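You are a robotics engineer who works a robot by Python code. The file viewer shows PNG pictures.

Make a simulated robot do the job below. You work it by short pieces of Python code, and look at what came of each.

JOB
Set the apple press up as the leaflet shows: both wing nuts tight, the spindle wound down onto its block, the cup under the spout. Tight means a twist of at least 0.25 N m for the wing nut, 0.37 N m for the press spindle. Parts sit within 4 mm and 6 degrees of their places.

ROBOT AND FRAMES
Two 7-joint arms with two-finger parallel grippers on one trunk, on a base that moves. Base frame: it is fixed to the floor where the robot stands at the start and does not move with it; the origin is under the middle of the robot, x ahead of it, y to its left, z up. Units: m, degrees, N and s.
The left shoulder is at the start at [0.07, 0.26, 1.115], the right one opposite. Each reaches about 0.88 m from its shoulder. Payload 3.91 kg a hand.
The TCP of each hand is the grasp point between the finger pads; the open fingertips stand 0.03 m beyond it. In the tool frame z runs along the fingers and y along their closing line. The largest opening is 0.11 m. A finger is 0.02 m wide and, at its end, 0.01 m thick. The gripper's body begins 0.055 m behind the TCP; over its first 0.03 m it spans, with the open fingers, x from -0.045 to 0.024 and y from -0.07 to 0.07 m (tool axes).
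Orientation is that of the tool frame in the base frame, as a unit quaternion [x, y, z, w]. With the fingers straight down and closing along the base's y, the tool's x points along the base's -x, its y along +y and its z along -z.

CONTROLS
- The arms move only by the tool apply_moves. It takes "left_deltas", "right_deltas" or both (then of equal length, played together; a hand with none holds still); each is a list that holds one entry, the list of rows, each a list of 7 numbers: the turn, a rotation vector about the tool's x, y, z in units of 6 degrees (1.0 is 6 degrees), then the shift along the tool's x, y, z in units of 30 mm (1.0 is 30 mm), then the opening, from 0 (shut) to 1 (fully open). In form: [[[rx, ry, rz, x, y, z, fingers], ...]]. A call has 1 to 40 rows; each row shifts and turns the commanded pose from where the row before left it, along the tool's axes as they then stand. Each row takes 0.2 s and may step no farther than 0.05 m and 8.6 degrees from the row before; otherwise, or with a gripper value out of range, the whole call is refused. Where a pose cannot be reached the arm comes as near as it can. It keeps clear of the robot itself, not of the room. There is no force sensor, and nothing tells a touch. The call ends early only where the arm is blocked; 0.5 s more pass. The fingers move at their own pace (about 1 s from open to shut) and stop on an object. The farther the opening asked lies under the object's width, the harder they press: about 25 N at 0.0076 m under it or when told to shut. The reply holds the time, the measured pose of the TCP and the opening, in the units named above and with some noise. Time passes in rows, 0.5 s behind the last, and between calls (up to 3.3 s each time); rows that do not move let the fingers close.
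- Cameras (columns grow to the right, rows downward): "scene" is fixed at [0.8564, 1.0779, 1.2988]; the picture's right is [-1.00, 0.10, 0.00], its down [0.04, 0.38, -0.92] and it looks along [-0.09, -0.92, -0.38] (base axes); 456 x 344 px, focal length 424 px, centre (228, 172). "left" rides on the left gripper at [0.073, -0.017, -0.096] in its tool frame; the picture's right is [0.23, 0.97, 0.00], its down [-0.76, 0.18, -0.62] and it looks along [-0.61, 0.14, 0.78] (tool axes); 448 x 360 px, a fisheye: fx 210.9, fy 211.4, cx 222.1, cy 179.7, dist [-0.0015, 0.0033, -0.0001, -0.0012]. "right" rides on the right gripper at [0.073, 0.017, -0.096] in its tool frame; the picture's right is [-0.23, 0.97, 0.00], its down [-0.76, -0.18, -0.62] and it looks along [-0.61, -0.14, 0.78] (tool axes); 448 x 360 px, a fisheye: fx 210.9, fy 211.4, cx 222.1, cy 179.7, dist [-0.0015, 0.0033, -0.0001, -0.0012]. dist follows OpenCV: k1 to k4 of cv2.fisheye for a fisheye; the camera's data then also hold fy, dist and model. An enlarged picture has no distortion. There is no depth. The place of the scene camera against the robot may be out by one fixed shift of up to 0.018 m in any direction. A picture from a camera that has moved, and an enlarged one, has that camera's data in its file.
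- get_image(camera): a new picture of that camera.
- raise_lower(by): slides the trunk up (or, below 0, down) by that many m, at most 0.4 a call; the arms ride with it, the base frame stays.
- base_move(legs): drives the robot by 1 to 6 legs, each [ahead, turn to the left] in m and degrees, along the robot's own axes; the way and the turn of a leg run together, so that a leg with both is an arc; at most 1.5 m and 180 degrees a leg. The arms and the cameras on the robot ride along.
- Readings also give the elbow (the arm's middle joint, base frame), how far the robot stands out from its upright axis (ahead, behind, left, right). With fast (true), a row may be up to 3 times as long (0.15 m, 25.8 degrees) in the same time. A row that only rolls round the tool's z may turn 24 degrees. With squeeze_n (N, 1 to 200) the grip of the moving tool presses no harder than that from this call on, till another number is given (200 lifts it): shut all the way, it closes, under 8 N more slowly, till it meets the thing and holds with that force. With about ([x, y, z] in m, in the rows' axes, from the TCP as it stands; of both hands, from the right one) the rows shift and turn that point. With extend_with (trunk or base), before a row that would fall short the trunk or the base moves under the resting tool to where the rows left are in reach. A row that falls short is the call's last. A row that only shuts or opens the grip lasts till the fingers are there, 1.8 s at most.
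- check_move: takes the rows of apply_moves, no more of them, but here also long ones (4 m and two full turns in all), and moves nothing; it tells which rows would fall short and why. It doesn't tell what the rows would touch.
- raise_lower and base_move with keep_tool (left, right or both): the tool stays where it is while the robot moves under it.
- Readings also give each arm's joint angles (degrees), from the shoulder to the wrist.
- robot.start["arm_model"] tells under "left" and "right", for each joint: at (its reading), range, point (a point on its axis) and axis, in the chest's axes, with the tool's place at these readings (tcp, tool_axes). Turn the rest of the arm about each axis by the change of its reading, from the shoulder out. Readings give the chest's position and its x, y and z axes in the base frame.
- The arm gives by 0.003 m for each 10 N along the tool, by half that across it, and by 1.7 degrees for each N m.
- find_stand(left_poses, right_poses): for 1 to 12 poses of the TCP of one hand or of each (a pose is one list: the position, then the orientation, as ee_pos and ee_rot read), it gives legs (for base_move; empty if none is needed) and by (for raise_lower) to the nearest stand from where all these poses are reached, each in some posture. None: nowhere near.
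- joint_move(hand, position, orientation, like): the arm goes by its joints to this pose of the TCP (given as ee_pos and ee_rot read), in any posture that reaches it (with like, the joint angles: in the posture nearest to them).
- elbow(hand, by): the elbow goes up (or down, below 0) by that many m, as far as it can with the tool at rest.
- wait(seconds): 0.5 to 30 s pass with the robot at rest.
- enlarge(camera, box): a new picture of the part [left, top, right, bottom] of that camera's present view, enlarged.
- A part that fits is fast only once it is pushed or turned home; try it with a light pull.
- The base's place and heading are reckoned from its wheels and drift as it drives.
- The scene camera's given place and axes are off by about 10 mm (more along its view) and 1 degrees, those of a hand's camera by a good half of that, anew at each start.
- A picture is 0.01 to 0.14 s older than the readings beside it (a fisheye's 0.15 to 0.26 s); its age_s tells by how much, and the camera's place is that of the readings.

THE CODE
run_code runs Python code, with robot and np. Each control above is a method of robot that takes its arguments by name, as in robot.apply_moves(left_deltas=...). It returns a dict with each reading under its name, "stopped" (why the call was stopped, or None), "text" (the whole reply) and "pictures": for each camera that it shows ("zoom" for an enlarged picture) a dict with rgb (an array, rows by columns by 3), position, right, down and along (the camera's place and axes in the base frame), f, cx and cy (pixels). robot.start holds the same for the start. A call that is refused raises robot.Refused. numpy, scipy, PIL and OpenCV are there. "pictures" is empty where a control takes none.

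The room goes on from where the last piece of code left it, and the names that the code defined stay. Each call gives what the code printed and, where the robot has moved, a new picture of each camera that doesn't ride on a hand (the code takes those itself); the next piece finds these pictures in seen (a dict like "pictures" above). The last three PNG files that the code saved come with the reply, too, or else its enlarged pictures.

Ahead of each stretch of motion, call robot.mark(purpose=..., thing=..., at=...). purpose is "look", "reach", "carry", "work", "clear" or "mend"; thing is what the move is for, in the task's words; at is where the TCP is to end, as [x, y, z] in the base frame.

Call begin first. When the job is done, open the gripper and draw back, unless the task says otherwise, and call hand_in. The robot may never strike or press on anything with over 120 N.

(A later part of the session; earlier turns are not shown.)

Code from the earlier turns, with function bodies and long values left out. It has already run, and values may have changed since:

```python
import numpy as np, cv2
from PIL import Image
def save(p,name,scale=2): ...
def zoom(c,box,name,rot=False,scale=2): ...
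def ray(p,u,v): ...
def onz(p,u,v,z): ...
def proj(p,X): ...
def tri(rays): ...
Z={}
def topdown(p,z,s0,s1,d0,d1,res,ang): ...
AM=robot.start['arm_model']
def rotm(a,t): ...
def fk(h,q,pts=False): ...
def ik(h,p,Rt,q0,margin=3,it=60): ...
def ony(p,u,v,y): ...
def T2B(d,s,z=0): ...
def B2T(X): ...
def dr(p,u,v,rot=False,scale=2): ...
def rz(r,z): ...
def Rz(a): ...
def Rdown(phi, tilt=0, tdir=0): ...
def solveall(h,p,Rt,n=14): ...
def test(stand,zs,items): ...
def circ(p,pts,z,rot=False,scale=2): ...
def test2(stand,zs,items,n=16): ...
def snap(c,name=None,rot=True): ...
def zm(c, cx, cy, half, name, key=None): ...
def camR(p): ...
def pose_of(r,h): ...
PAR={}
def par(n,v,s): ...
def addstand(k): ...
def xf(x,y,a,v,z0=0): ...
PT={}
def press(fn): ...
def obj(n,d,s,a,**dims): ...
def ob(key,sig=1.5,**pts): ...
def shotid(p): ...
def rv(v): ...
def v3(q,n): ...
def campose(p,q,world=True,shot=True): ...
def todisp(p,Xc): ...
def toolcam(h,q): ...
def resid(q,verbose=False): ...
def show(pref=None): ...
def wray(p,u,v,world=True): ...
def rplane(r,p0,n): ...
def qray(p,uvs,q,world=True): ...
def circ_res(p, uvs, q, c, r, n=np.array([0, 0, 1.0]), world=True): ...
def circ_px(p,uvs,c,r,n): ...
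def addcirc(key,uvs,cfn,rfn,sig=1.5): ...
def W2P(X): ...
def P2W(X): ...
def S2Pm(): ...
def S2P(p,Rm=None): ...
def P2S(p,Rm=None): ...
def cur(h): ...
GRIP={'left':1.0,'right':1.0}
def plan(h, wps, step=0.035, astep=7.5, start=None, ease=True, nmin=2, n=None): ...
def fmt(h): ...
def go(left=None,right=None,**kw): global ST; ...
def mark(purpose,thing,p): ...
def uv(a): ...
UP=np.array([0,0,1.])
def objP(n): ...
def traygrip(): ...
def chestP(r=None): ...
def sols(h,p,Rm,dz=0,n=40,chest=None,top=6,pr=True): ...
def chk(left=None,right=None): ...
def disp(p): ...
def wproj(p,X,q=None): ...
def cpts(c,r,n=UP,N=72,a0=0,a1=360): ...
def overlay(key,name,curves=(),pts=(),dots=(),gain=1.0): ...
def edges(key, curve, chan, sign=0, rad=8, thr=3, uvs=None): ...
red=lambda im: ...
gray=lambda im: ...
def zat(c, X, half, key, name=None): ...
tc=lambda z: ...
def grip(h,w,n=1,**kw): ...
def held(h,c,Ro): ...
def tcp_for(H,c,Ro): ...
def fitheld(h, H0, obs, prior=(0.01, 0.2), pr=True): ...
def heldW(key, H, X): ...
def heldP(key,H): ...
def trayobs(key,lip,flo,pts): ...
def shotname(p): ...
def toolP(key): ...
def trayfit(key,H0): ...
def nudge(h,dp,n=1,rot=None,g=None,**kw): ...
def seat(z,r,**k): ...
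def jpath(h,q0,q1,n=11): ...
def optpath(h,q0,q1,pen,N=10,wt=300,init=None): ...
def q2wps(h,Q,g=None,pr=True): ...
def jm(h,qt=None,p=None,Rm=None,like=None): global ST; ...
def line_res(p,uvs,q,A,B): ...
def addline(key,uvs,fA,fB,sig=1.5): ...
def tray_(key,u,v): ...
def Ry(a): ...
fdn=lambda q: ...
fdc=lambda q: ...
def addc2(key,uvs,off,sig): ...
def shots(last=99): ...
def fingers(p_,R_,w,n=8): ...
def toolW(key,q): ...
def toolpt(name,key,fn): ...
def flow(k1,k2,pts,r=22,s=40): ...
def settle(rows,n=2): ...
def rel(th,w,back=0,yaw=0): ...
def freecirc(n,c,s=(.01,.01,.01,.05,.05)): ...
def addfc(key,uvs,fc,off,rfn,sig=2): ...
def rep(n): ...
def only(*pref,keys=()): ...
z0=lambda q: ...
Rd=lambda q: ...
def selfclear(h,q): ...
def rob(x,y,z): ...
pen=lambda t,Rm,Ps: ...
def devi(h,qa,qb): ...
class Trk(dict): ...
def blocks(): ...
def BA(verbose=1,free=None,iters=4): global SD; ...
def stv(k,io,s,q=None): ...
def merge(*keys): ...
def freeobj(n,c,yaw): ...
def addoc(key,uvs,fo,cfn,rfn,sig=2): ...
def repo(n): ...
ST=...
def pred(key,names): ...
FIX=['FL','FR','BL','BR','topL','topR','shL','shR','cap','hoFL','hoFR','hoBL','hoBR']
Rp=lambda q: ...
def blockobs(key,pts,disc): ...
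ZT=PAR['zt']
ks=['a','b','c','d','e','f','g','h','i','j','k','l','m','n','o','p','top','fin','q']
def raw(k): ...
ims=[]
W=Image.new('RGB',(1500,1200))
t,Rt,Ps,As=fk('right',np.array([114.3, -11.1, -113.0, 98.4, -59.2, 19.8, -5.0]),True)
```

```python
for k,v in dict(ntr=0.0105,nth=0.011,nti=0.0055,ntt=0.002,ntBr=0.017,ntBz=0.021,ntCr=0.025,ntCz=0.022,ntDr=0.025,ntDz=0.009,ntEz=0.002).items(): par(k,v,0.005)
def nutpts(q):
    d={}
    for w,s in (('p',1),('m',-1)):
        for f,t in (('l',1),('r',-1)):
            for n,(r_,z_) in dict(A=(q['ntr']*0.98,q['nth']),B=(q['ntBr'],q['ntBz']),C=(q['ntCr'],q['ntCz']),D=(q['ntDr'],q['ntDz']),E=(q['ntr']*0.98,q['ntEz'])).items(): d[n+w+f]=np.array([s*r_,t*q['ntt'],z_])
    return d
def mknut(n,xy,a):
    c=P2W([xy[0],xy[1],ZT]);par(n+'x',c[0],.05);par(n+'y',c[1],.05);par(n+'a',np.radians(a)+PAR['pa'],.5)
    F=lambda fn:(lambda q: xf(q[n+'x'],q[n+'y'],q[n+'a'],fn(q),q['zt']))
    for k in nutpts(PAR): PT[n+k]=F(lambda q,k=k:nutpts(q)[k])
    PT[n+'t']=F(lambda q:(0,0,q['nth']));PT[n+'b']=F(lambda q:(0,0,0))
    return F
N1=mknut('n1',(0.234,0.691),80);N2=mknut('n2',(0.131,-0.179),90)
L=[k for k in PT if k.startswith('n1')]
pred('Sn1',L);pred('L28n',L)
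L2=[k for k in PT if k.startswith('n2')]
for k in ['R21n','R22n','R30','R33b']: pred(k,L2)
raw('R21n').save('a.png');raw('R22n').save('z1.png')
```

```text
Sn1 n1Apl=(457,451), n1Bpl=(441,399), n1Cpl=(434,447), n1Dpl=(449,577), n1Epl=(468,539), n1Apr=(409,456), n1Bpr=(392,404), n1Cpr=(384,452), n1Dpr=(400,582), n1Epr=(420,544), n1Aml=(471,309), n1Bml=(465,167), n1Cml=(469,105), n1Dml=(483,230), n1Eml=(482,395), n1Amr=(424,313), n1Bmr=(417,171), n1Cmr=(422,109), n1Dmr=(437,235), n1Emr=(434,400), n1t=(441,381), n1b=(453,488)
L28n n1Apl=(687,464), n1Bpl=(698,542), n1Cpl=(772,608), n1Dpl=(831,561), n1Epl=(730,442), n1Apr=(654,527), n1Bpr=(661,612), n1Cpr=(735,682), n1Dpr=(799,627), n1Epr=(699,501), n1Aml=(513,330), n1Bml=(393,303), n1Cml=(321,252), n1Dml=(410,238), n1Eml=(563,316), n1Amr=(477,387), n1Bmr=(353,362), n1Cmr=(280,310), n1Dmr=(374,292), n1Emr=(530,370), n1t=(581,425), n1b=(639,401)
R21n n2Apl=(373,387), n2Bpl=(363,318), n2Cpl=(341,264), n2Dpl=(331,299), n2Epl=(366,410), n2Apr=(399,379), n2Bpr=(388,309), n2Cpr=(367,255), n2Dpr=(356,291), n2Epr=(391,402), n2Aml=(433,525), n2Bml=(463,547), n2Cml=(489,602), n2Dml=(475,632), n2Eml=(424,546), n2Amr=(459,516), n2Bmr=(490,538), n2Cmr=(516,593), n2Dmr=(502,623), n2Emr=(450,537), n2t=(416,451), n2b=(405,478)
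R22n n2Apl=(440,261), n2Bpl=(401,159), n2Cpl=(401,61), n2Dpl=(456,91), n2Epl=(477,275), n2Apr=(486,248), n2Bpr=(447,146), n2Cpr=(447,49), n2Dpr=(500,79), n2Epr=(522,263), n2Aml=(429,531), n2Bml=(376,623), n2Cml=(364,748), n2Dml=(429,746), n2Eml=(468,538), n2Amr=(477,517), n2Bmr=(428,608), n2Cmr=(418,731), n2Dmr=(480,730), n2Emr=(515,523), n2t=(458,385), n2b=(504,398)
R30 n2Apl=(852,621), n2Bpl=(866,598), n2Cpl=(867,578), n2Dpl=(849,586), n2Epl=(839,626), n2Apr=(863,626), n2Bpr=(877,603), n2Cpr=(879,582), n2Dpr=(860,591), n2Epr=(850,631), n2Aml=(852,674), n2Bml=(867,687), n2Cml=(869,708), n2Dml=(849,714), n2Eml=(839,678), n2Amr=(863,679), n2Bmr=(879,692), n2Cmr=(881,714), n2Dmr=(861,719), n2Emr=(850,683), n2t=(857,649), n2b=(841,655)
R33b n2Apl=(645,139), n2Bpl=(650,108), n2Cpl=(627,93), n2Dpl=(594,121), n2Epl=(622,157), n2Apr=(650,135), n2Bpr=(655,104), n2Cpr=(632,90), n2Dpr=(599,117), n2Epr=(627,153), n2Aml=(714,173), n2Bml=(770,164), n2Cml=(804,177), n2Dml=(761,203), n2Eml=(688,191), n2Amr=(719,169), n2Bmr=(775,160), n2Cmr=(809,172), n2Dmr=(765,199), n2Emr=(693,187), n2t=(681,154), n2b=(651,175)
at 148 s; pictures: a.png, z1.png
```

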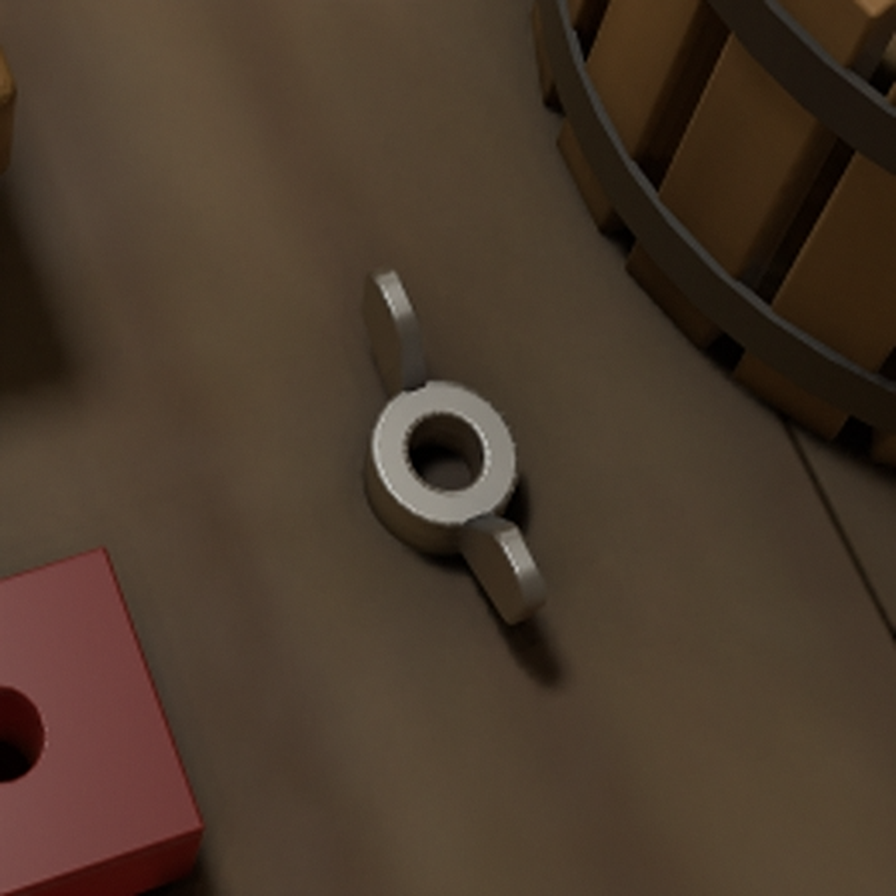

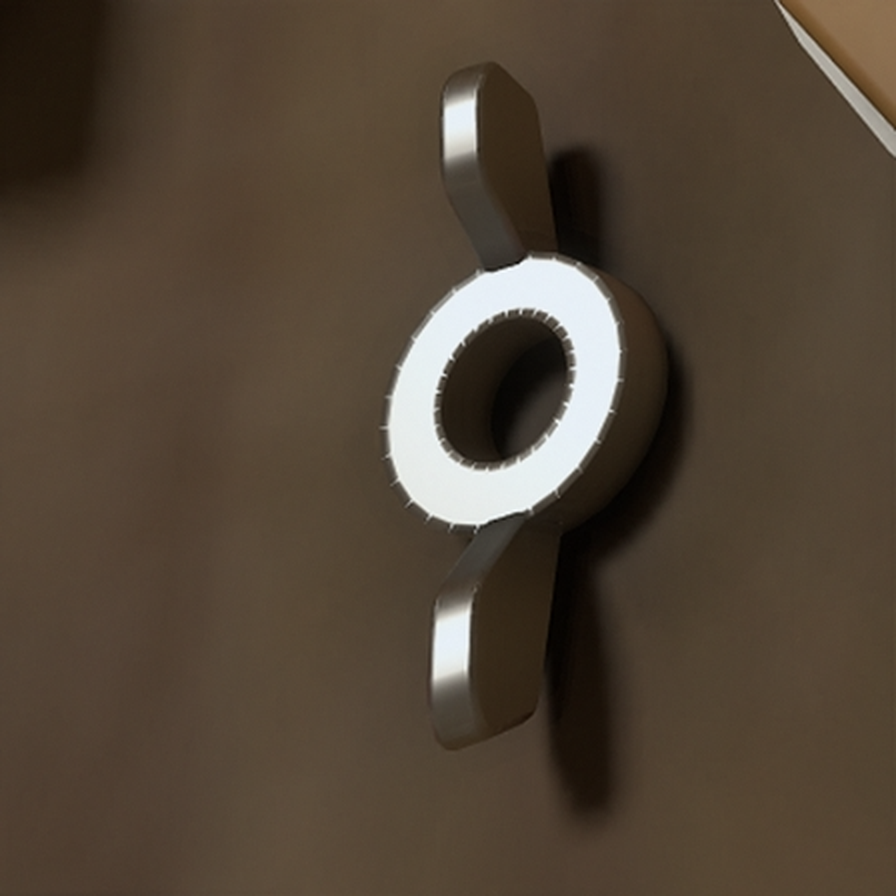

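```python
def nutcirc(key,n,outer=None,hole=None,bot=None,sig=3):
    if outer: addcirc(key,outer,PT[n+'t'],lambda q:q['ntr'],sig)
    if hole: addcirc(key,hole,PT[n+'t'],lambda q:q['nti'],sig)
    if bot: addcirc(key,bot,PT[n+'b'],lambda q:q['ntr'],sig*1.5)
nutcirc('Sn1','n1',[(313,343),(330,303),(385,270),(440,259),(520,266),(555,290),(561,320),(545,360),(490,392),(430,404)],[(372,325),(400,297),(445,287),(490,296),(503,318),(487,348),(440,365)],[(573,435),(555,470),(500,503),(430,517)],4)
ob('Sn1',8,n1Dpl=(352,525),n1Cpl=(336,385),n1Bpl=(370,338),n1Apl=(412,398),n1Epl=(415,497),n1Dpr=(308,520),n1Cpr=(294,390),n1Bml=(511,118),n1Cml=(548,74),n1Dml=(562,190),n1Aml=(503,262),n1Bmr=(475,118),n1Amr=(466,260))
nutcirc('L28n','n1',[(383,440),(398,370),(440,305),(490,258),(555,225),(615,248),(638,310),(626,400),(595,465),(530,540),(460,562),(402,530)],[(440,420),(458,350),(505,303),(550,293),(583,330),(580,400),(545,458),(490,485),(452,468)],[(650,220),(685,260),(696,315),(680,395),(645,452)],4)
ob('L28n',8,n1Bml=(395,222),n1Cml=(358,128),n1Dml=(432,126),n1Aml=(487,258),n1Eml=(523,229),n1Bpl=(556,580),n1Cpl=(610,700),n1Dpl=(678,632),n1Apl=(586,474),n1Epl=(640,458),n1Amr=(444,301),n1Apr=(541,522))
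nutcirc('R22n','n2',[(383,428),(397,368),(432,312),(478,271),(555,255),(600,278),(623,322),(624,382),(597,443),(558,496),(478,529),(430,521),(393,484)],[(437,412),(452,358),(488,320),(525,311),(560,323),(574,366),(566,405),(530,450),(488,469),(452,453)],[(650,305),(667,365),(655,430),(618,488),(580,522)],4)
ob('R22n',8,n2Apl=(484,268),n2Apr=(526,258),n2Bpl=(441,165),n2Bpr=(479,158),n2Cpr=(484,66),n2Cpl=(446,76),n2Dpr=(535,98),n2Aml=(481,523),n2Amr=(524,513),n2Bml=(437,602),n2Bmr=(475,592),n2Cmr=(474,735),n2Cml=(436,742),n2Dmr=(535,712))
nutcirc('R21n','n2',[(371,447),(385,405),(432,380),(480,395),(512,435),(516,475),(497,510),(440,524),(390,498)],[(403,450),(415,420),(440,410),(472,423),(488,457),(476,485),(447,494),(416,480)],None,3)
ob('R21n',6,n2Cpr=(395,270),n2Cpl=(372,274),n2Cmr=(544,588),n2Cml=(521,596),n2Dml=(508,622))
BA();print(objP('n1'),objP('n2'));print({k:(round(PAR[k]*1000,1),round(SD[k]*1000,1)) for k in PAR if k.startswith('nt')},{k:round(SD[k]*1000,1) for k in ['n1x','n1y','n1a','n2x','n2y','n2a']})
zm('scene',300,400,250,'a.png','Slf2')
```

```text
R1base hobFR [-0.1  4.2]
L6 foL [ 2.5 -5. ]
R21c bkBR [-4.8 -5.9]
L28n n1Eml [13.5 20.9]
rms 0.72
(array([0.2334, 0.6841, 0.8008]), np.float64(61.42925358074045)) (array([ 0.1349, -0.1804,  0.8008]), np.float64(91.25642967415797))
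{'ntr': (np.float64(10.4), np.float64(0.1)), 'nth': (np.float64(11.5), np.float64(0.3)), 'nti': (np.float64(5.9), np.float64(0.1)), 'ntt': (np.float64(1.7), np.float64(0.1)), 'ntBr': (np.float64(15.9), np.float64(0.2)), 'ntBz': (np.float64(22.2), np.float64(0.4)), 'ntCr': (np.float64(24.2), np.float64(0.2)), 'ntCz': (np.float64(22.0), np.float64(0.4)), 'ntDr': (np.float64(23.9), np.float64(0.3)), 'ntDz': (np.float64(9.2), np.float64(0.5)), 'ntEz': (np.float64(2.2), np.float64(0.7))} {'n1x': np.float64(1.3), 'n1y': np.float64(1.1), 'n1a': np.float64(7.1), 'n2x': np.float64(0.9), 'n2y': np.float64(1.2), 'n2a': np.float64(8.2)}
at 148 s; pictures: a.png
```

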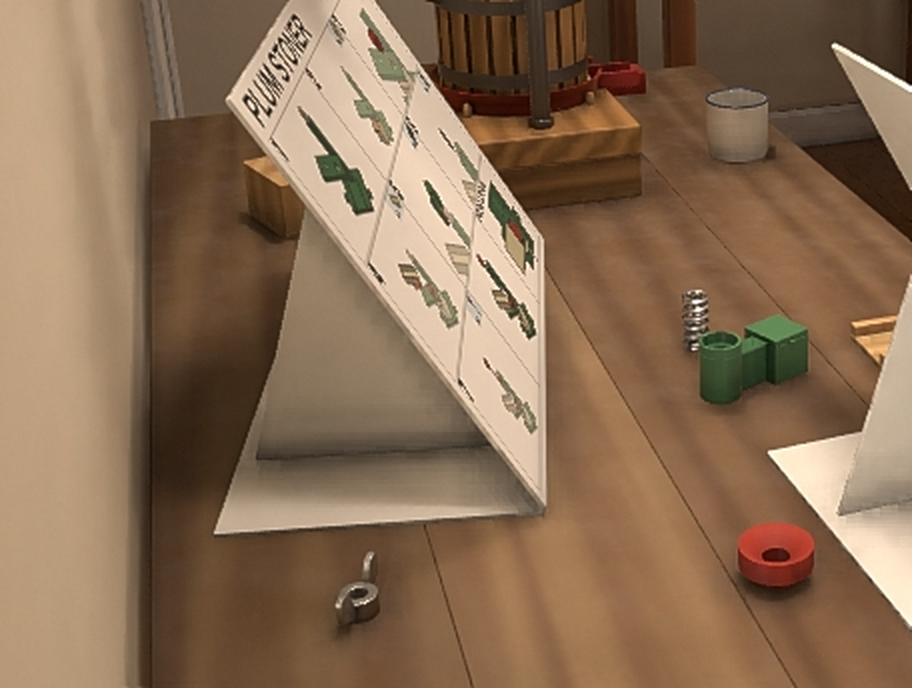

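```python
A_=W2P(rz(wray('Slf2',215,535),PAR['zt']));B_=W2P(rz(wray('Slf2',545,515),PAR['zt']));print(A_,B_)
o,d=wray('Slf2',227,97);o_=W2P(o);d_=W2P(o+d)-o_
n=np.cross(B_-A_,UP);s=((A_-o_)@n)/(d_@n);print('top corner',o_+d_*s)
print(W2P(rz(wray('Slf2',545,238),PAR['zt'])))
print(AM['left']['range'],AM['right']['range'])
raw('l').save('a.png')
```

```text
[0.3047 0.5802 0.8008] [0.1183 0.6249 0.8008]
top corner [0.2648 0.5898 1.0661]
[0.0218 0.1998 0.8008]
[[-66.0, 170.0], [-23.0, 147.0], [-147.0, 147.0], [2.0, 144.0], [-84.0, 84.0], [-115.0, 115.0], [-172.0, 172.0]] [[-66.0, 170.0], [-23.0, 147.0], [-147.0, 147.0], [2.0, 144.0], [-84.0, 84.0], [-115.0, 115.0], [-172.0, 172.0]]
at 148 s; pictures: a.png
```

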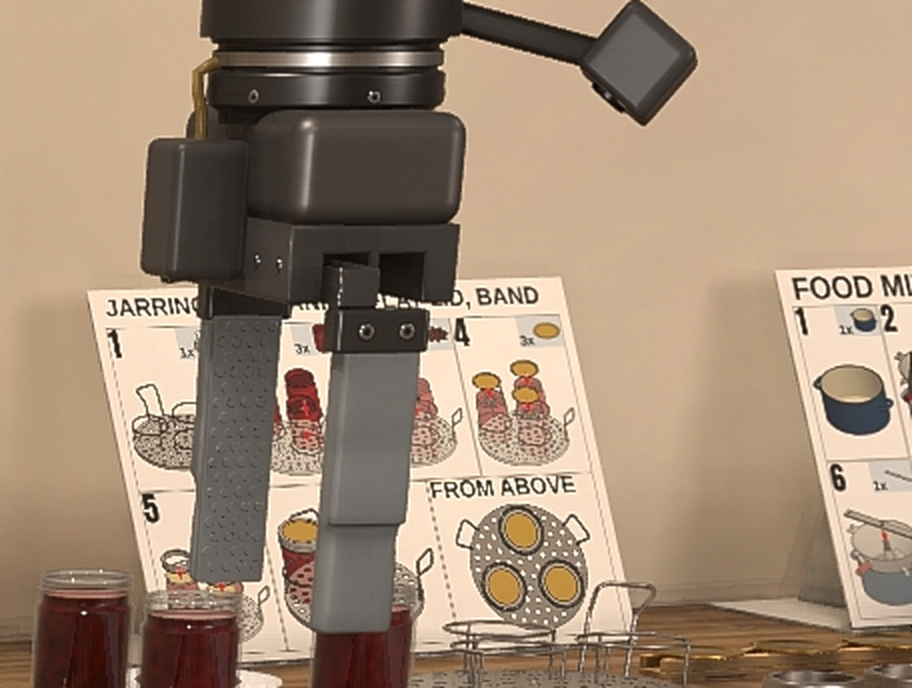

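```python
cb,ab=objP('bm');print(cb,ab)
c1,a1=objP('n1')
pR,RR=cur('right');pL,RL=cur('left')
Rb_=Rdown(ab)
rowsR=grip('right',0.062)
print(rowsR)
G0=GRIP['right'];GRIP['right']=0.062/0.11
wR=[(pR+[-0.004,0,0.04],None,None),([-0.045,-0.06,1.095],None,None),([-0.055,-0.165,1.07],Rb_,None),([cb[0],cb[1],0.98],Rb_,None),([cb[0],cb[1],0.895],Rb_,None)]
rowsR=rowsR+plan('right',wR);GRIP['right']=G0
wL=[([0.20,0.52,1.145],Rdown(25,10,-90),None),([0.228,0.67,1.11],Rdown(52,6,-90),None),([c1[0],c1[1],1.02],Rdown(a1),None),([c1[0],c1[1],0.90],Rdown(a1),None)]
rowsL=plan('left',wL)
print(len(rowsR),len(rowsL));chk(right=rowsR);chk(left=rowsL)
sols('left',[c1[0],c1[1],0.833],Rdown(a1));print();sols('right',[cb[0],cb[1],0.833],Rb_);print()
for ph in (90,-90): sols('right',[0,0,1.08],Rdown(ph));print()
```

```text
[-0.0484 -0.1978  0.8008] -0.8140020018453749
right: P[ 0.0039 -0.0007  1.0208] z[-0.    -0.002 -1.   ] xaz -0.1 open 0.062 q [114.0, -11.2, -113.2, 98.4, -59.1, 19.5, -4.9] elbow [-0.106 -0.189  1.386]
t 149.1 stopped None chest z 1.2496
{'stopped': None, 'text': "time: 149.1\nleft_ee_pos: [1.0205, -0.0004, 1.1746]\nleft_ee_rot: [0.995, 0.088, 0.007, 0.049]\nleft_opening: 0.0401\nleft_joint angles: [145.8, 52.8, -133.7, 112.8, -76.1, 31.3, -17.5]\nleft_elbow: [0.8282, 0.1823, 1.4436]\nright_ee_pos: [0.9433, -0.3335, 1.0208]\nright_ee_rot: [0.991, 0.133, 0.0, 0.001]\nright_opening: 0.062\nright_joint angles: [114.0, -11.2, -113.2, 98.4, -59.1, 19.5, -4.9]\nright_elbow: [0.887, -0.5442, 1.386]\nright joints allow a turn about the tool's z of: [180.0, -150.0]\ntrunk travel left (down, up): [-0.76, 0.18]\nrobot x, y, heading: [0.5106, -0.32, -9.5]\nstands out: [0.535, 0.284, 0.631, 0.327]\nchest position: [0.5099, -0.3206, 1.2496]\nchest axes: [[0.9858, -0.1679, 0.0002], [0.1679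, 0.9858, -0.0001], [-0.0001, 0.0002, 1.0]]", 'time': 149.1, 'left_ee_pos': [1.0205, -0.0004, 1.1746], 'left_ee_rot': [0.995, 0.088, 0.007, 0.049], 'left_opening': 0.0401, 'left_joint angles': [145.8, 52.8, -133.7, 112.8, -76.1, 31.3, -17.5], 'left_elbow': [0.8282, 0.1823, 1.4436], 'right_ee_pos': [0.9433, -0.3335, 1.0208], 'right_ee_rot': [0.991, 0.133, 0.0, 0.001], 'right_opening': 0.062, 'right_joint angles': [114.0, -11.2, -113.2, 98.4, -59.1, 19.5, -4.9], 'right_elbow': [0.887, -0.5442, 1.386], "right joints allow a turn about the tool's z of": [180.0, -150.0], 'trunk travel left (down, up)': [-0.76, 0.18], 'robot x, y, heading': [0.5106, -0.32, -9.5], 'stands out': [0.535, 0.284, 0.631, 0.327], 'chest position': [0.5099, -0.3206, 1.2496], 'chest axes': [[0.9858, -0.1679, 0.0002], [0.1679, 0.9858, -0.0001], [-0.0001, 0.0002, 1.0]], 'pictures': {}}
Traceback (most recent call last):
  File "code124", line 9, in <module>
    rowsR=rowsR+plan('right',wR);GRIP['right']=G0
          ~~~~~^~~~~~~~~~~~~~~~~
TypeError: unsupported operand type(s) for +: 'dict' and 'list'
at 149 s; pictures: scene
```

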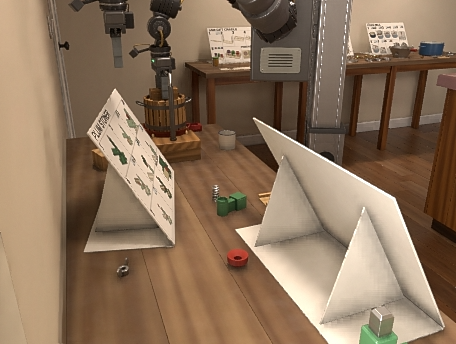

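```python
pR,RR=cur('right');pL,RL=cur('left');print(GRIP)
wR=[(pR+[-0.003,0,0.045],None,None),([-0.045,-0.06,1.095],None,None),([-0.055,-0.165,1.07],Rb_,None),([cb[0],cb[1],0.98],Rb_,None),([cb[0],cb[1],0.895],Rb_,None)]
rowsR=plan('right',wR)
wL=[([0.20,0.52,1.145],Rdown(25,10,-90),None),([0.228,0.67,1.11],Rdown(52,6,-90),None),([c1[0],c1[1],1.02],Rdown(a1),None),([c1[0],c1[1],0.90],Rdown(a1),None)]
rowsL=plan('left',wL)
print(len(rowsR),len(rowsL));chk(right=rowsR);chk(left=rowsL)
sols('left',[c1[0],c1[1],0.833],Rdown(a1));print();sols('right',[cb[0],cb[1],0.833],Rb_);print()
for ph in (90,-90): sols('right',[0,0,1.08],Rdown(ph));print()
zm('scene',335,190,60,'a.png','S38')
```

```text
{'left': 0.36363636363636365, 'right': 0.5636363636363636}
14 19
CHK every row is in reach
CHK left hand would fall short: row 5, 6, 7, 8, 9, 10, 11 (row 5: joint 3, 5 at its end (1 is at the shoulder); short by 0.023 m and 3.0 degrees; another posture of the arm reaches the last pose; with extend_with the robot looks for a place from which the rows are in reach)
    [  67   73 -100   43  -62   18  -28] margin 22 self 0.227 elbow [0.03 0.6  1.19] j5 [0.23 0.66 1.1 ]
    [ 79  49 128  42  64  17  79] margin 19 self 0.203 elbow [0.09 0.51 1.19] j5 [0.21 0.69 1.1 ]
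    [ 35  41  38  40  66 -94 147] margin 18 self 0.178 elbow [0.03 0.5  1.04] j5 [0.24 0.61 1.02]
    [  26   42   64   49  -52 -100 -113] margin 15 self 0.180 elbow [-0.01  0.53  1.02] j5 [0.16 0.69 1.01]
    [  24   38   61   56  -29 -101 -133] margin 14 self 0.170 elbow [-0.01  0.51  1.  ] j5 [0.16 0.67 1.01]

    [  87   16 -120  101  -60   -8  -31] margin 24 self 0.142 elbow [-0.16 -0.37  1.22] j5 [-0.04 -0.2   1.1 ]

    [ 121  -10 -110  100  -59   26  -94] margin 13 self 0.068 elbow [-0.13 -0.19  1.43] j5 [-0.03  0.    1.34]

    [ 121  -10 -110  100  -60   26   86] margin 13 self 0.069 elbow [-0.13 -0.19  1.43] j5 [-0.03  0.    1.34]
at 149 s; pictures: scene, a.png
```

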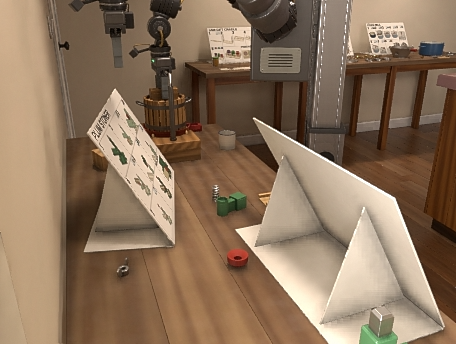

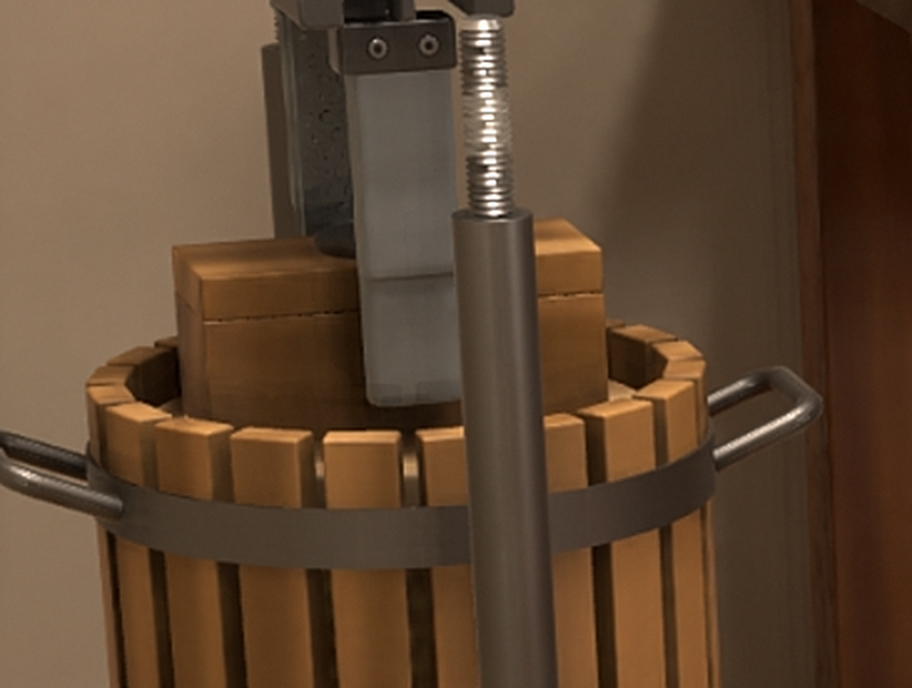

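```python
def leafclear(p):
    # distance of a point to the plum leaflet's sheet
    a=np.array([0.1183,0.6249,0.8008]);b=np.array([0.0218,0.1998,0.8008]);t=np.array([0.2648,0.5898,1.0661])
    e1=b-a;e2=t-a;M=np.c_[e1,e2];s=np.clip(np.linalg.lstsq(M,p-a,rcond=None)[0],0,1);return np.linalg.norm(a+M@s-p)
HP=np.array([[x,y,z] for x,y,z in [(0.01,0.03,0.03),(0.01,-0.03,0.03),(-0.01,0.03,0.03),(-0.01,-0.03,0.03),(0.024,0.07,-0.055),(0.024,-0.07,-0.055),(-0.045,0.05,-0.055),(-0.045,-0.05,-0.055),(0.09,0.02,-0.09),(0.09,-0.035,-0.09),(0.1,0,-0.11),(0.045,0,-0.19),(-0.045,0,-0.19),(0,0.045,-0.19),(0,-0.045,-0.19)]])
def poses(h,rows,start=None):
    p,Rm=start or cur(h);o=[]
    for r in rows:
        p=p+Rm@np.array(r[3:6])*0.03;Rm=Rm@rv(np.radians(np.array(r[:3])*6));o.append((p,Rm))
    return o
for lean in (10,14):
    wL=[([0.135,0.43,1.085],Rdown(15,lean,-90),None),([0.14,0.60,1.03],Rdown(42,lean*0.8,-80),None),([0.205,0.685,0.975],Rdown(57,3,-90),None),([c1[0],c1[1],0.90],Rdown(a1),None)]
    rowsL=plan('left',wL);print(len(rowsL));chk(left=rowsL)
    print(np.round([min(leafclear(p+Rm@x) for x in HP) for p,Rm in poses('left',rowsL)],3))
```

```text
18
CHK left hand would fall short: row 6, 7, 8, 9, 10, 11 (row 6: joint 3, 5 at its end (1 is at the shoulder); short by 0.019 m and 3.0 degrees; another posture of the arm reaches the last pose; with extend_with the robot looks for a place from which the rows are in reach)
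[0.075 0.066 0.058 0.057 0.057 0.055 0.053 0.053 0.052 0.052 0.049 0.04
 0.036 0.048 0.03  0.027 0.041 0.05 ]
18
CHK left hand would fall short: row 6, 7, 8, 9, 10, 11 (row 6: joint 3, 5 at its end (1 is at the shoulder); short by 0.022 m and 3.0 degrees; another posture of the arm reaches the last pose; with extend_with the robot looks for a place from which the rows are in reach)
[0.074 0.067 0.059 0.058 0.058 0.056 0.054 0.053 0.053 0.052 0.05  0.04
 0.036 0.048 0.03  0.027 0.041 0.05 ]
at 149 s; pictures: scene
```

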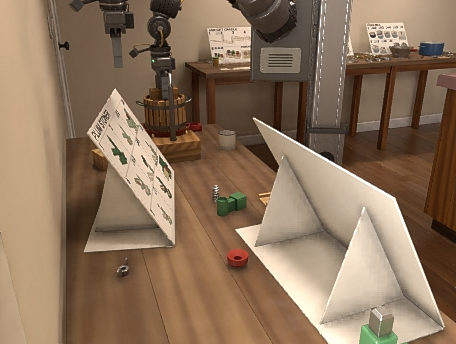

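```python
qL=np.array(ST['left_joint angles']);gl=sols('left',[c1[0],c1[1],0.90],Rdown(a1))
qg=[q for q in gl if q[2]<0 and q[5]>-30][0]
def appleclear(p):
    # above the apple leaflet: a box x[-0.27,-0.04], y[0.57,1.02], z<1.07
    d=np.maximum(0,np.maximum([-0.27,0.57,0]-p,p-[-0.04,1.02,1.07]));return np.linalg.norm(d)
def penL(p,Rm,Ps):
    c=min(leafclear(p+Rm@x) for x in HP);a=min(appleclear(p+Rm@x) for x in HP)
    arm=min(min(leafclear(x),appleclear(x)) for x in (Ps[3],Ps[4],(Ps[3]+Ps[4])/2))
    return [3000*max(0,0.045-c),3000*max(0,0.05-a),2000*max(0,0.11-arm),3000*max(0,max((p+Rm@x)[0] for x in HP)-0.31)]
Q=optpath('left',qL,qg,penL,N=10)
c,C=chestP()
for q in Q:
    t,Rt,Ps,_=fk('left',q,True);p=c+C@t;Rm=C@Rt;print(np.round(q).astype(int),np.round(p,3),np.round(Rm[:,2],2),round(np.degrees(np.arctan2(Rm[1,0],Rm[0,0]))),round(min(leafclear(p+Rm@x) for x in HP),3))
```

```text
    [ 98  47 126  57  56  25  65] margin 21 self 0.202 elbow [0.1  0.5  1.26] j5 [0.2  0.69 1.16]
    [  91   78 -117   52  -69   16  -27] margin 15 self 0.232 elbow [0.01 0.62 1.24] j5 [0.23 0.66 1.16]
    [-58 115  -9  65 -25  36   7] margin 8 self 0.222 elbow [0.04 0.59 1.31] j5 [0.21 0.65 1.15]
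    [  26   38   55   67   -7 -112 -150] margin 3 self 0.170 elbow [-0.   0.5  1. ] j5 [0.17 0.65 1.06]
[ 146   53 -134  113  -76   31  -18] [0.166 0.3   1.175] [-0.   -0.1  -0.99] -5 0.08
[ 144   58 -132  112  -71   22  -16] [0.205 0.298 1.166] [ 0.15 -0.22 -0.97] -1 0.064
[ 142   62 -130  111  -70   12  -15] [0.238 0.309 1.164] [ 0.29 -0.24 -0.92] 6 0.067
[ 139   66 -127  116  -69    0  -12] [0.25  0.319 1.148] [ 0.43 -0.22 -0.87] 10 0.062
[ 135   71 -125  120  -68  -11   -9] [0.256 0.332 1.128] [ 0.53 -0.2  -0.82] 15 0.054
[ 132   74 -123  120  -70  -15  -10] [0.258 0.358 1.111] [ 0.55 -0.15 -0.82] 18 0.044
[ 125   79 -123  113  -70   -9   -3] [0.246 0.404 1.047] [ 0.39 -0.14 -0.91] 32 0.031
[ 118   81 -124   99  -69   -3   -6] [0.251 0.473 0.99 ] [ 0.24 -0.09 -0.97] 42 0.019
[ 112   82 -123   88  -70    5  -14] [0.241 0.53  0.957] [ 0.13 -0.1  -0.99] 45 0.023
[ 106   81 -121   76  -69   10  -22] [0.247 0.576 0.936] [ 0.08 -0.09 -0.99] 47 0.034
[  98   80 -119   64  -69   13  -25] [0.243 0.632 0.917] [ 0.04 -0.05 -1.  ] 54 0.04
[  91   78 -117   52  -69   16  -27] [0.233 0.684 0.9  ] [-0. -0. -1.] 61 0.049
at 149 s; pictures: none, as the robot has not moved
```

```python
def leafclear(p):
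    a=np.array([0.1183,0.6249,0.8008]);b=np.array([0.0218,0.1998,0.8008]);t=np.array([0.2648,0.5898,1.0661])
    n=np.cross(b-a,t-a);n/=np.linalg.norm(n);n*=np.sign(n[2]);e=(a-b)/np.linalg.norm(a-b)
    d=np.array([(p-a)@n,(p-a)@e,(b-p)@e,p[2]-1.068])
    return np.linalg.norm(np.maximum(d,0)) if d.max()>0 else d.max()
def follow(h,q,ps):
    c,C=chestP();o=[]
    for p,Rm in ps:
        q,e=ik(h,C.T@(p-c),C.T@Rm,q,it=20);o.append(q)
    return np.array(o)
def showQ(h,Q,cl=None):
    c,C=chestP()
    for q in Q:
        t,Rt,Ps,_=fk(h,q,True);p=c+C@t;Rm=C@Rt;print(np.round(q).astype(int),np.round(p,3),np.round(Rm[:,2],2),round(np.degrees(np.arctan2(Rm[1,0],Rm[0,0]))),'' if cl is None else round(min(cl(p+Rm@x) for x in HP),3))
wL=[([0.135,0.43,1.085],Rdown(15,12,-20),None),([0.14,0.60,1.03],Rdown(42,12,-20),None),([0.205,0.685,0.975],Rdown(57,4,-20),None),([c1[0],c1[1],0.90],Rdown(a1),None)]
r_=plan('left',wL,n=11,ease=False);Q0=follow('left',qL,poses('left',r_))
def penL(p,Rm,Ps):
    c=min(leafclear(p+Rm@x) for x in HP);a=min(appleclear(p+Rm@x) for x in HP)
    arm=min(min(leafclear(x),appleclear(x)) for x in (Ps[3],Ps[4],(Ps[3]+Ps[4])/2))
    return [5000*max(0,0.045-c),3000*max(0,0.05-a),2000*max(0,0.11-arm),3000*max(0,max((p+Rm@x)[0] for x in HP)-0.31),100*np.linalg.norm(Rm[:2,2])]
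Q=optpath('left',qL,qg,penL,N=10,init=Q0[:10],wt=500)
showQ('left',Q,leafclear)
```

```text
[ 146   53 -134  113  -76   31  -18] [0.166 0.3   1.175] [-0.   -0.1  -0.99] -5 0.095
[ 142   56 -134  119  -74   25  -19] [0.152 0.308 1.13 ] [-0.01 -0.09 -1.  ] -10 0.058
[ 138   62 -133  123  -74   20  -21] [0.137 0.325 1.09 ] [-0.02 -0.1  -0.99] -12 0.045
[ 131   71 -127  125  -77   16  -23] [0.122 0.347 1.055] [-0.05 -0.15 -0.99] -10 0.045
[ 121   82 -117  124  -79   14  -25] [0.112 0.38  1.025] [-0.06 -0.24 -0.97] -3 0.045
[ 108   94 -105  122  -79   13  -25] [0.103 0.43  1.005] [-0.02 -0.32 -0.95] 9 0.048
[ 99 102 -98 116 -77  14 -33] [0.094 0.49  0.991] [ 0.02 -0.37 -0.93] 16 0.057
[ 93 106 -97 106 -74  18 -40] [0.094 0.552 0.973] [ 0.04 -0.39 -0.92] 22 0.058
[ 90 106 -99  94 -73  18 -47] [0.104 0.613 0.953] [ 0.06 -0.34 -0.94] 28 0.049
[  90  102 -102   80  -73   18  -41] [0.122 0.671 0.936] [ 0.07 -0.27 -0.96] 44 0.045
[  92   92 -110   64  -72   17  -31] [0.17  0.694 0.916] [ 0.04 -0.16 -0.99] 60 0.045
[  91   78 -117   52  -69   16  -27] [0.233 0.684 0.9  ] [-0. -0. -1.] 61 0.026
at 149 s; pictures: none, as the robot has not moved
```

```python
wL=q2wps('left',Q,pr=False)
wL=[wL[i] for i in (1,3,5,7,8,9,10)]
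wL=[(p+[0,0,dz],Rm,g) for (p,Rm,g),dz in zip(wL,[0,0.005,0.01,0.01,0.012,0.008,0])]
wL[-2]=(wL[-2][0]+[0,0.008,0],wL[-2][1],None)
rowsL=plan('left',wL,step=0.04);print(len(rowsL));chk(left=rowsL)
print(np.round([min(leafclear(p+Rm@x) for x in HP) for p,Rm in poses('left',rowsL)],3))
print(np.round([min(appleclear(p+Rm@x) for x in HP) for p,Rm in poses('left',rowsL)],3))
QQ=follow('left',qL,poses('left',rowsL));c,C=chestP()
print(np.round([min(appleclear(c+C@x) for x in np.vstack([np.linspace(*fk('left',q,True)[2][[2,3]],5),np.linspace(*fk('left',q,True)[2][[3,4]],5)])) for q in QQ],3))
```

```text
19
CHK every row is in reach
[0.082 0.06  0.046 0.045 0.046 0.049 0.056 0.061 0.061 0.06  0.057 0.053
 0.047 0.048 0.049 0.061 0.039 0.031 0.026]
[0.3   0.278 0.25  0.219 0.184 0.153 0.119 0.09  0.075 0.074 0.076 0.078
 0.082 0.09  0.107 0.133 0.165 0.193 0.208]
[0.29  0.284 0.277 0.261 0.235 0.202 0.178 0.17  0.166 0.165 0.161 0.157
 0.156 0.156 0.158 0.16  0.166 0.169 0.167]
at 149 s; pictures: scene
```

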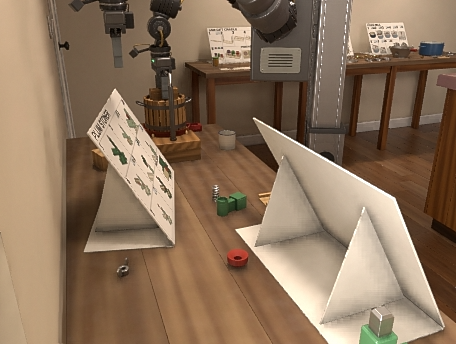

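```python
mark('reach','beam (right hand) and wing nut (left hand)',[cb[0],cb[1],0.834])
rowsR=plan('right',wR,n=len(rowsL)-2)
go(left=settle(rowsL),right=settle(rowsR))
zat('left',PT['n1t'](PAR),45,'L39','a.png');zat('right',P2W([cb[0],cb[1],0.82]),150,'R39','z1.png')
zm('scene',250,330,250,'z2.png','S39')
pred('L39',L);pred('R39',['h1','h2','h3','bmFL','bmFR','bmBL','bmBR']+FIX)
```

```text
left: P[0.233  0.6828 0.9004] z[ 0.004 -0.005 -1.   ] xaz 61.3 open 0.0401 q [83.2, 78.6, -103.9, 51.0, -72.7, 11.9, -29.3] elbow [0.012 0.621 1.228]
right: P[-0.0493 -0.1965  0.8952] z[-0.007 -0.003 -1.   ] xaz -1.1 open 0.062 q [100.2, 14.8, -125.4, 109.2, -56.3, -0.5, -22.8] elbow [-0.155 -0.361  1.293]
t 153.5 stopped None chest z 1.2452
L39 n1Apl=(436,522), n1Bpl=(419,540), n1Cpl=(395,634), n1Dpl=(400,675), n1Epl=(437,557), n1Apr=(401,514), n1Bpr=(382,530), n1Cpr=(357,625), n1Dpr=(364,666), n1Epr=(403,548), n1Aml=(485,329), n1Bml=(499,230), n1Cml=(518,160), n1Dml=(514,224), n1Eml=(484,369), n1Amr=(452,322), n1Bmr=(465,223), n1Cmr=(484,153), n1Dmr=(483,217), n1Emr=(452,361), n1t=(444,418), n1b=(445,464)
R39 h1=(529,664), h2=(451,372), h3=(414,237), bmFL=(434,213), bmFR=(385,222), bmBL=(615,745), bmBR=(496,797), FR=(553,240), BR=(892,752)
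at 153 s; pictures: scene, a.png, z1.png, z2.png
```

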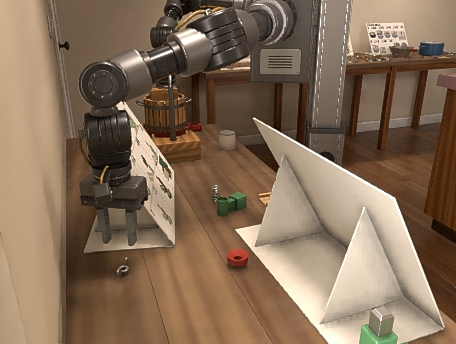

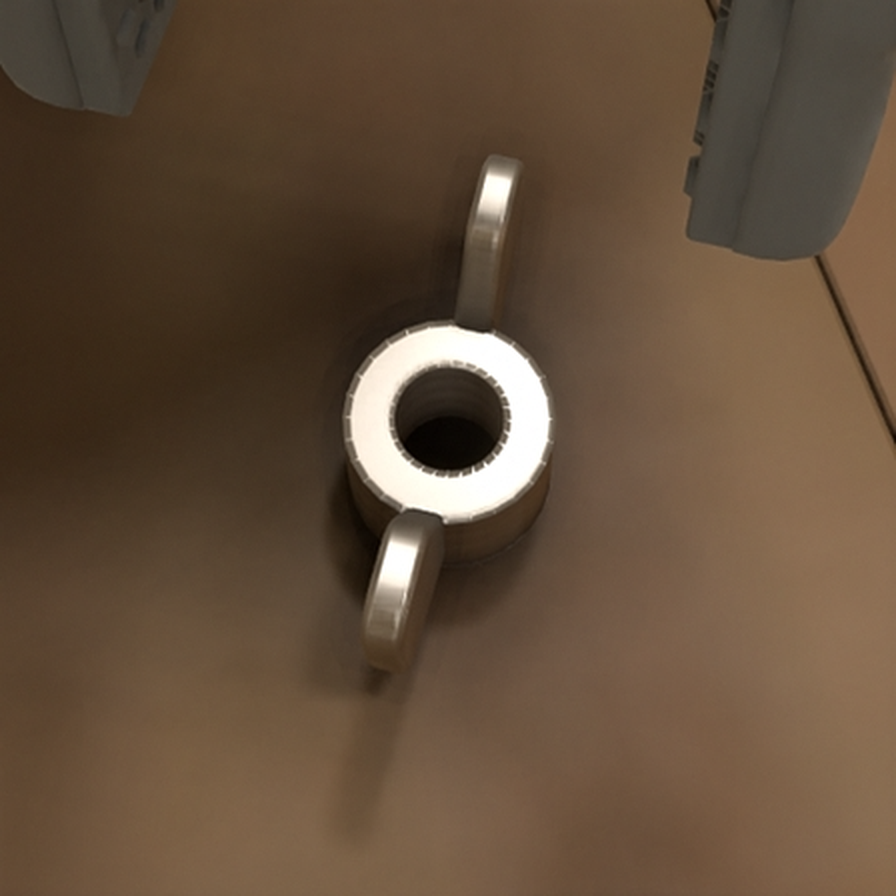

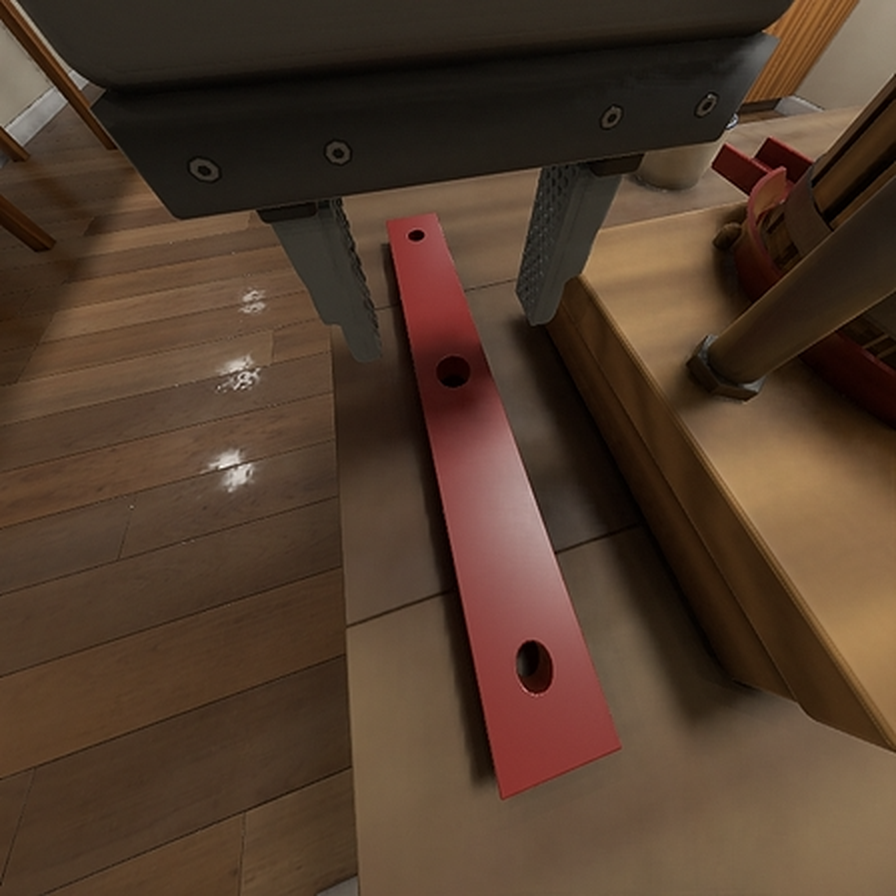

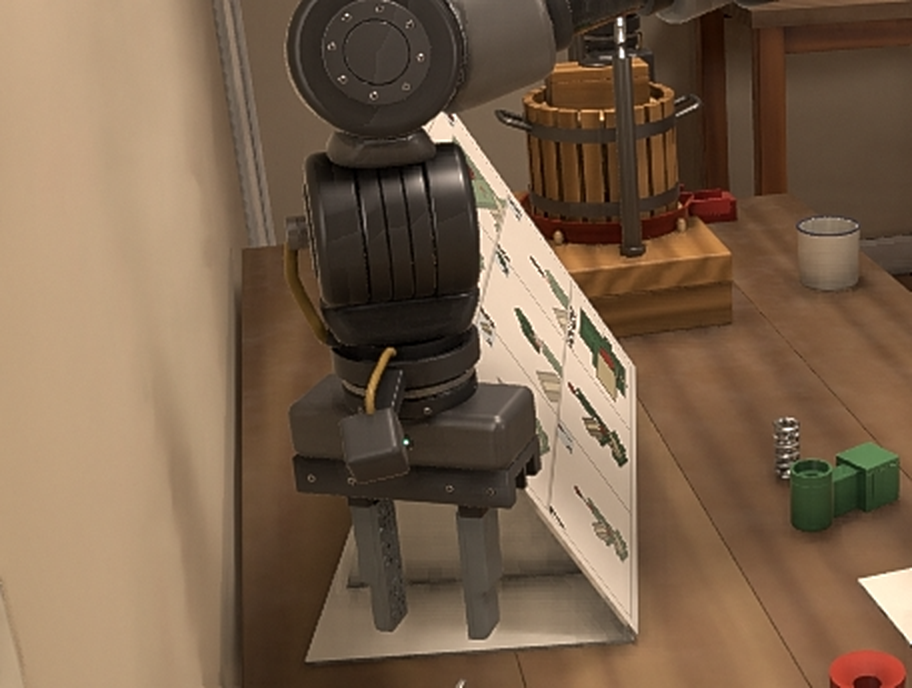

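```python
nutcirc('L39','n1',[(344,420),(352,380),(380,345),(432,322),(500,333),(540,370),(554,420),(542,468),(505,508),(455,524),(395,510),(358,470)],[(390,420),(402,385),(450,362),(495,380),(510,420),(495,460),(450,477),(405,460)],[(545,500),(515,545),(470,562)],3)
ob('L39',6,n1Apl=(442,520),n1Apr=(403,512),n1Aml=(490,331),n1Amr=(456,323),n1Cml=(521,163),n1Cmr=(486,157),n1Cpl=(400,637),n1Cpr=(364,629),n1Dpl=(403,670),n1Dpr=(368,663))
ob('R39',1.5,h1=(534,668),h2=(453,371),h3=(416,235),bmFL=(436,212),bmFR=(386,220),bmBL=(621,748),bmBR=(501,799))
BA();c1,a1=objP('n1');cb,ab=objP('bm');print(c1,a1,cb,ab)
for k in('L39','R39'):
    p,Rm=toolP(k);print(k,np.round(p,4),np.round(Rm[:,2],4),np.degrees(np.arctan2(Rm[1,0],Rm[0,0])))
```

```text
R1base hobFR [-0.1  4.2]
L6 foL [ 2.5 -5.1]
R21c bkBR [-4.8 -5.9]
L28n n1Eml [13.6 20.9]
rms 0.71
[0.2333 0.684  0.8008] 61.397045210225905 [-0.0483 -0.1977  0.8008] -0.8160038582256435
L39 [0.2331 0.6808 0.8996] [ 0.005  -0.0041 -1.    ] 61.346368664512596
R39 [-0.0501 -0.1963  0.8949] [-0.008  -0.0033 -1.    ] -1.2173635582793434
at 153 s; pictures: none, as the robot has not moved
```

```python
rl=plan('left',[([c1[0],c1[1],0.8338],Rdown(a1),None)],step=0.02,start=toolP('L39'))
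rr=plan('right',[([cb[0],cb[1],0.8345],Rdown(ab),None)],step=0.02,start=toolP('R39'))
go(left=settle(rl),right=settle(rr))
zat('left',PT['n1t'](PAR),50,'L40','a.png');zat('right',P2W([cb[0],cb[1],0.82]),110,'R40','z1.png')
zm('scene',248,520,60,'z2.png','S40')
pred('L40',L);pred('R40',['h1','h2','h3','bmFL','bmFR','bmBL','bmBR']+FIX)
```

```text
left: P[0.2325 0.6847 0.835 ] z[-0.005 -0.004 -1.   ] xaz 61.3 open 0.0401 q [72.4, 73.7, -107.0, 45.3, -61.3, 19.4, -26.3] elbow [0.028 0.601 1.195]
right: P[-0.0464 -0.1983  0.8357] z[ 0.  0. -1.] xaz -0.7 open 0.062 q [91.7, 14.8, -124.9, 103.1, -55.8, -5.8, -28.4] elbow [-0.152 -0.362  1.239]
t 155.1 stopped None chest z 1.2424
L40 n1Apl=(441,562), n1Bpl=(418,548), n1Cpl=(384,663), n1Dpl=(391,746), n1Epl=(441,627), n1Apr=(394,552), n1Bpr=(367,537), n1Cpr=(331,651), n1Dpr=(342,735), n1Epr=(397,617), n1Aml=(505,345), n1Bml=(525,201), n1Cml=(548,128), n1Dml=(540,238), n1Eml=(502,415), n1Amr=(462,336), n1Bmr=(480,192), n1Cmr=(505,120), n1Dmr=(500,231), n1Emr=(461,406), n1t=(452,443), n1b=(452,526)
R40 h2=(445,427), h3=(358,148), bmFL=(406,105), bmFR=(287,119), FR=(720,76)
at 155 s; pictures: scene, a.png, z1.png, z2.png
```

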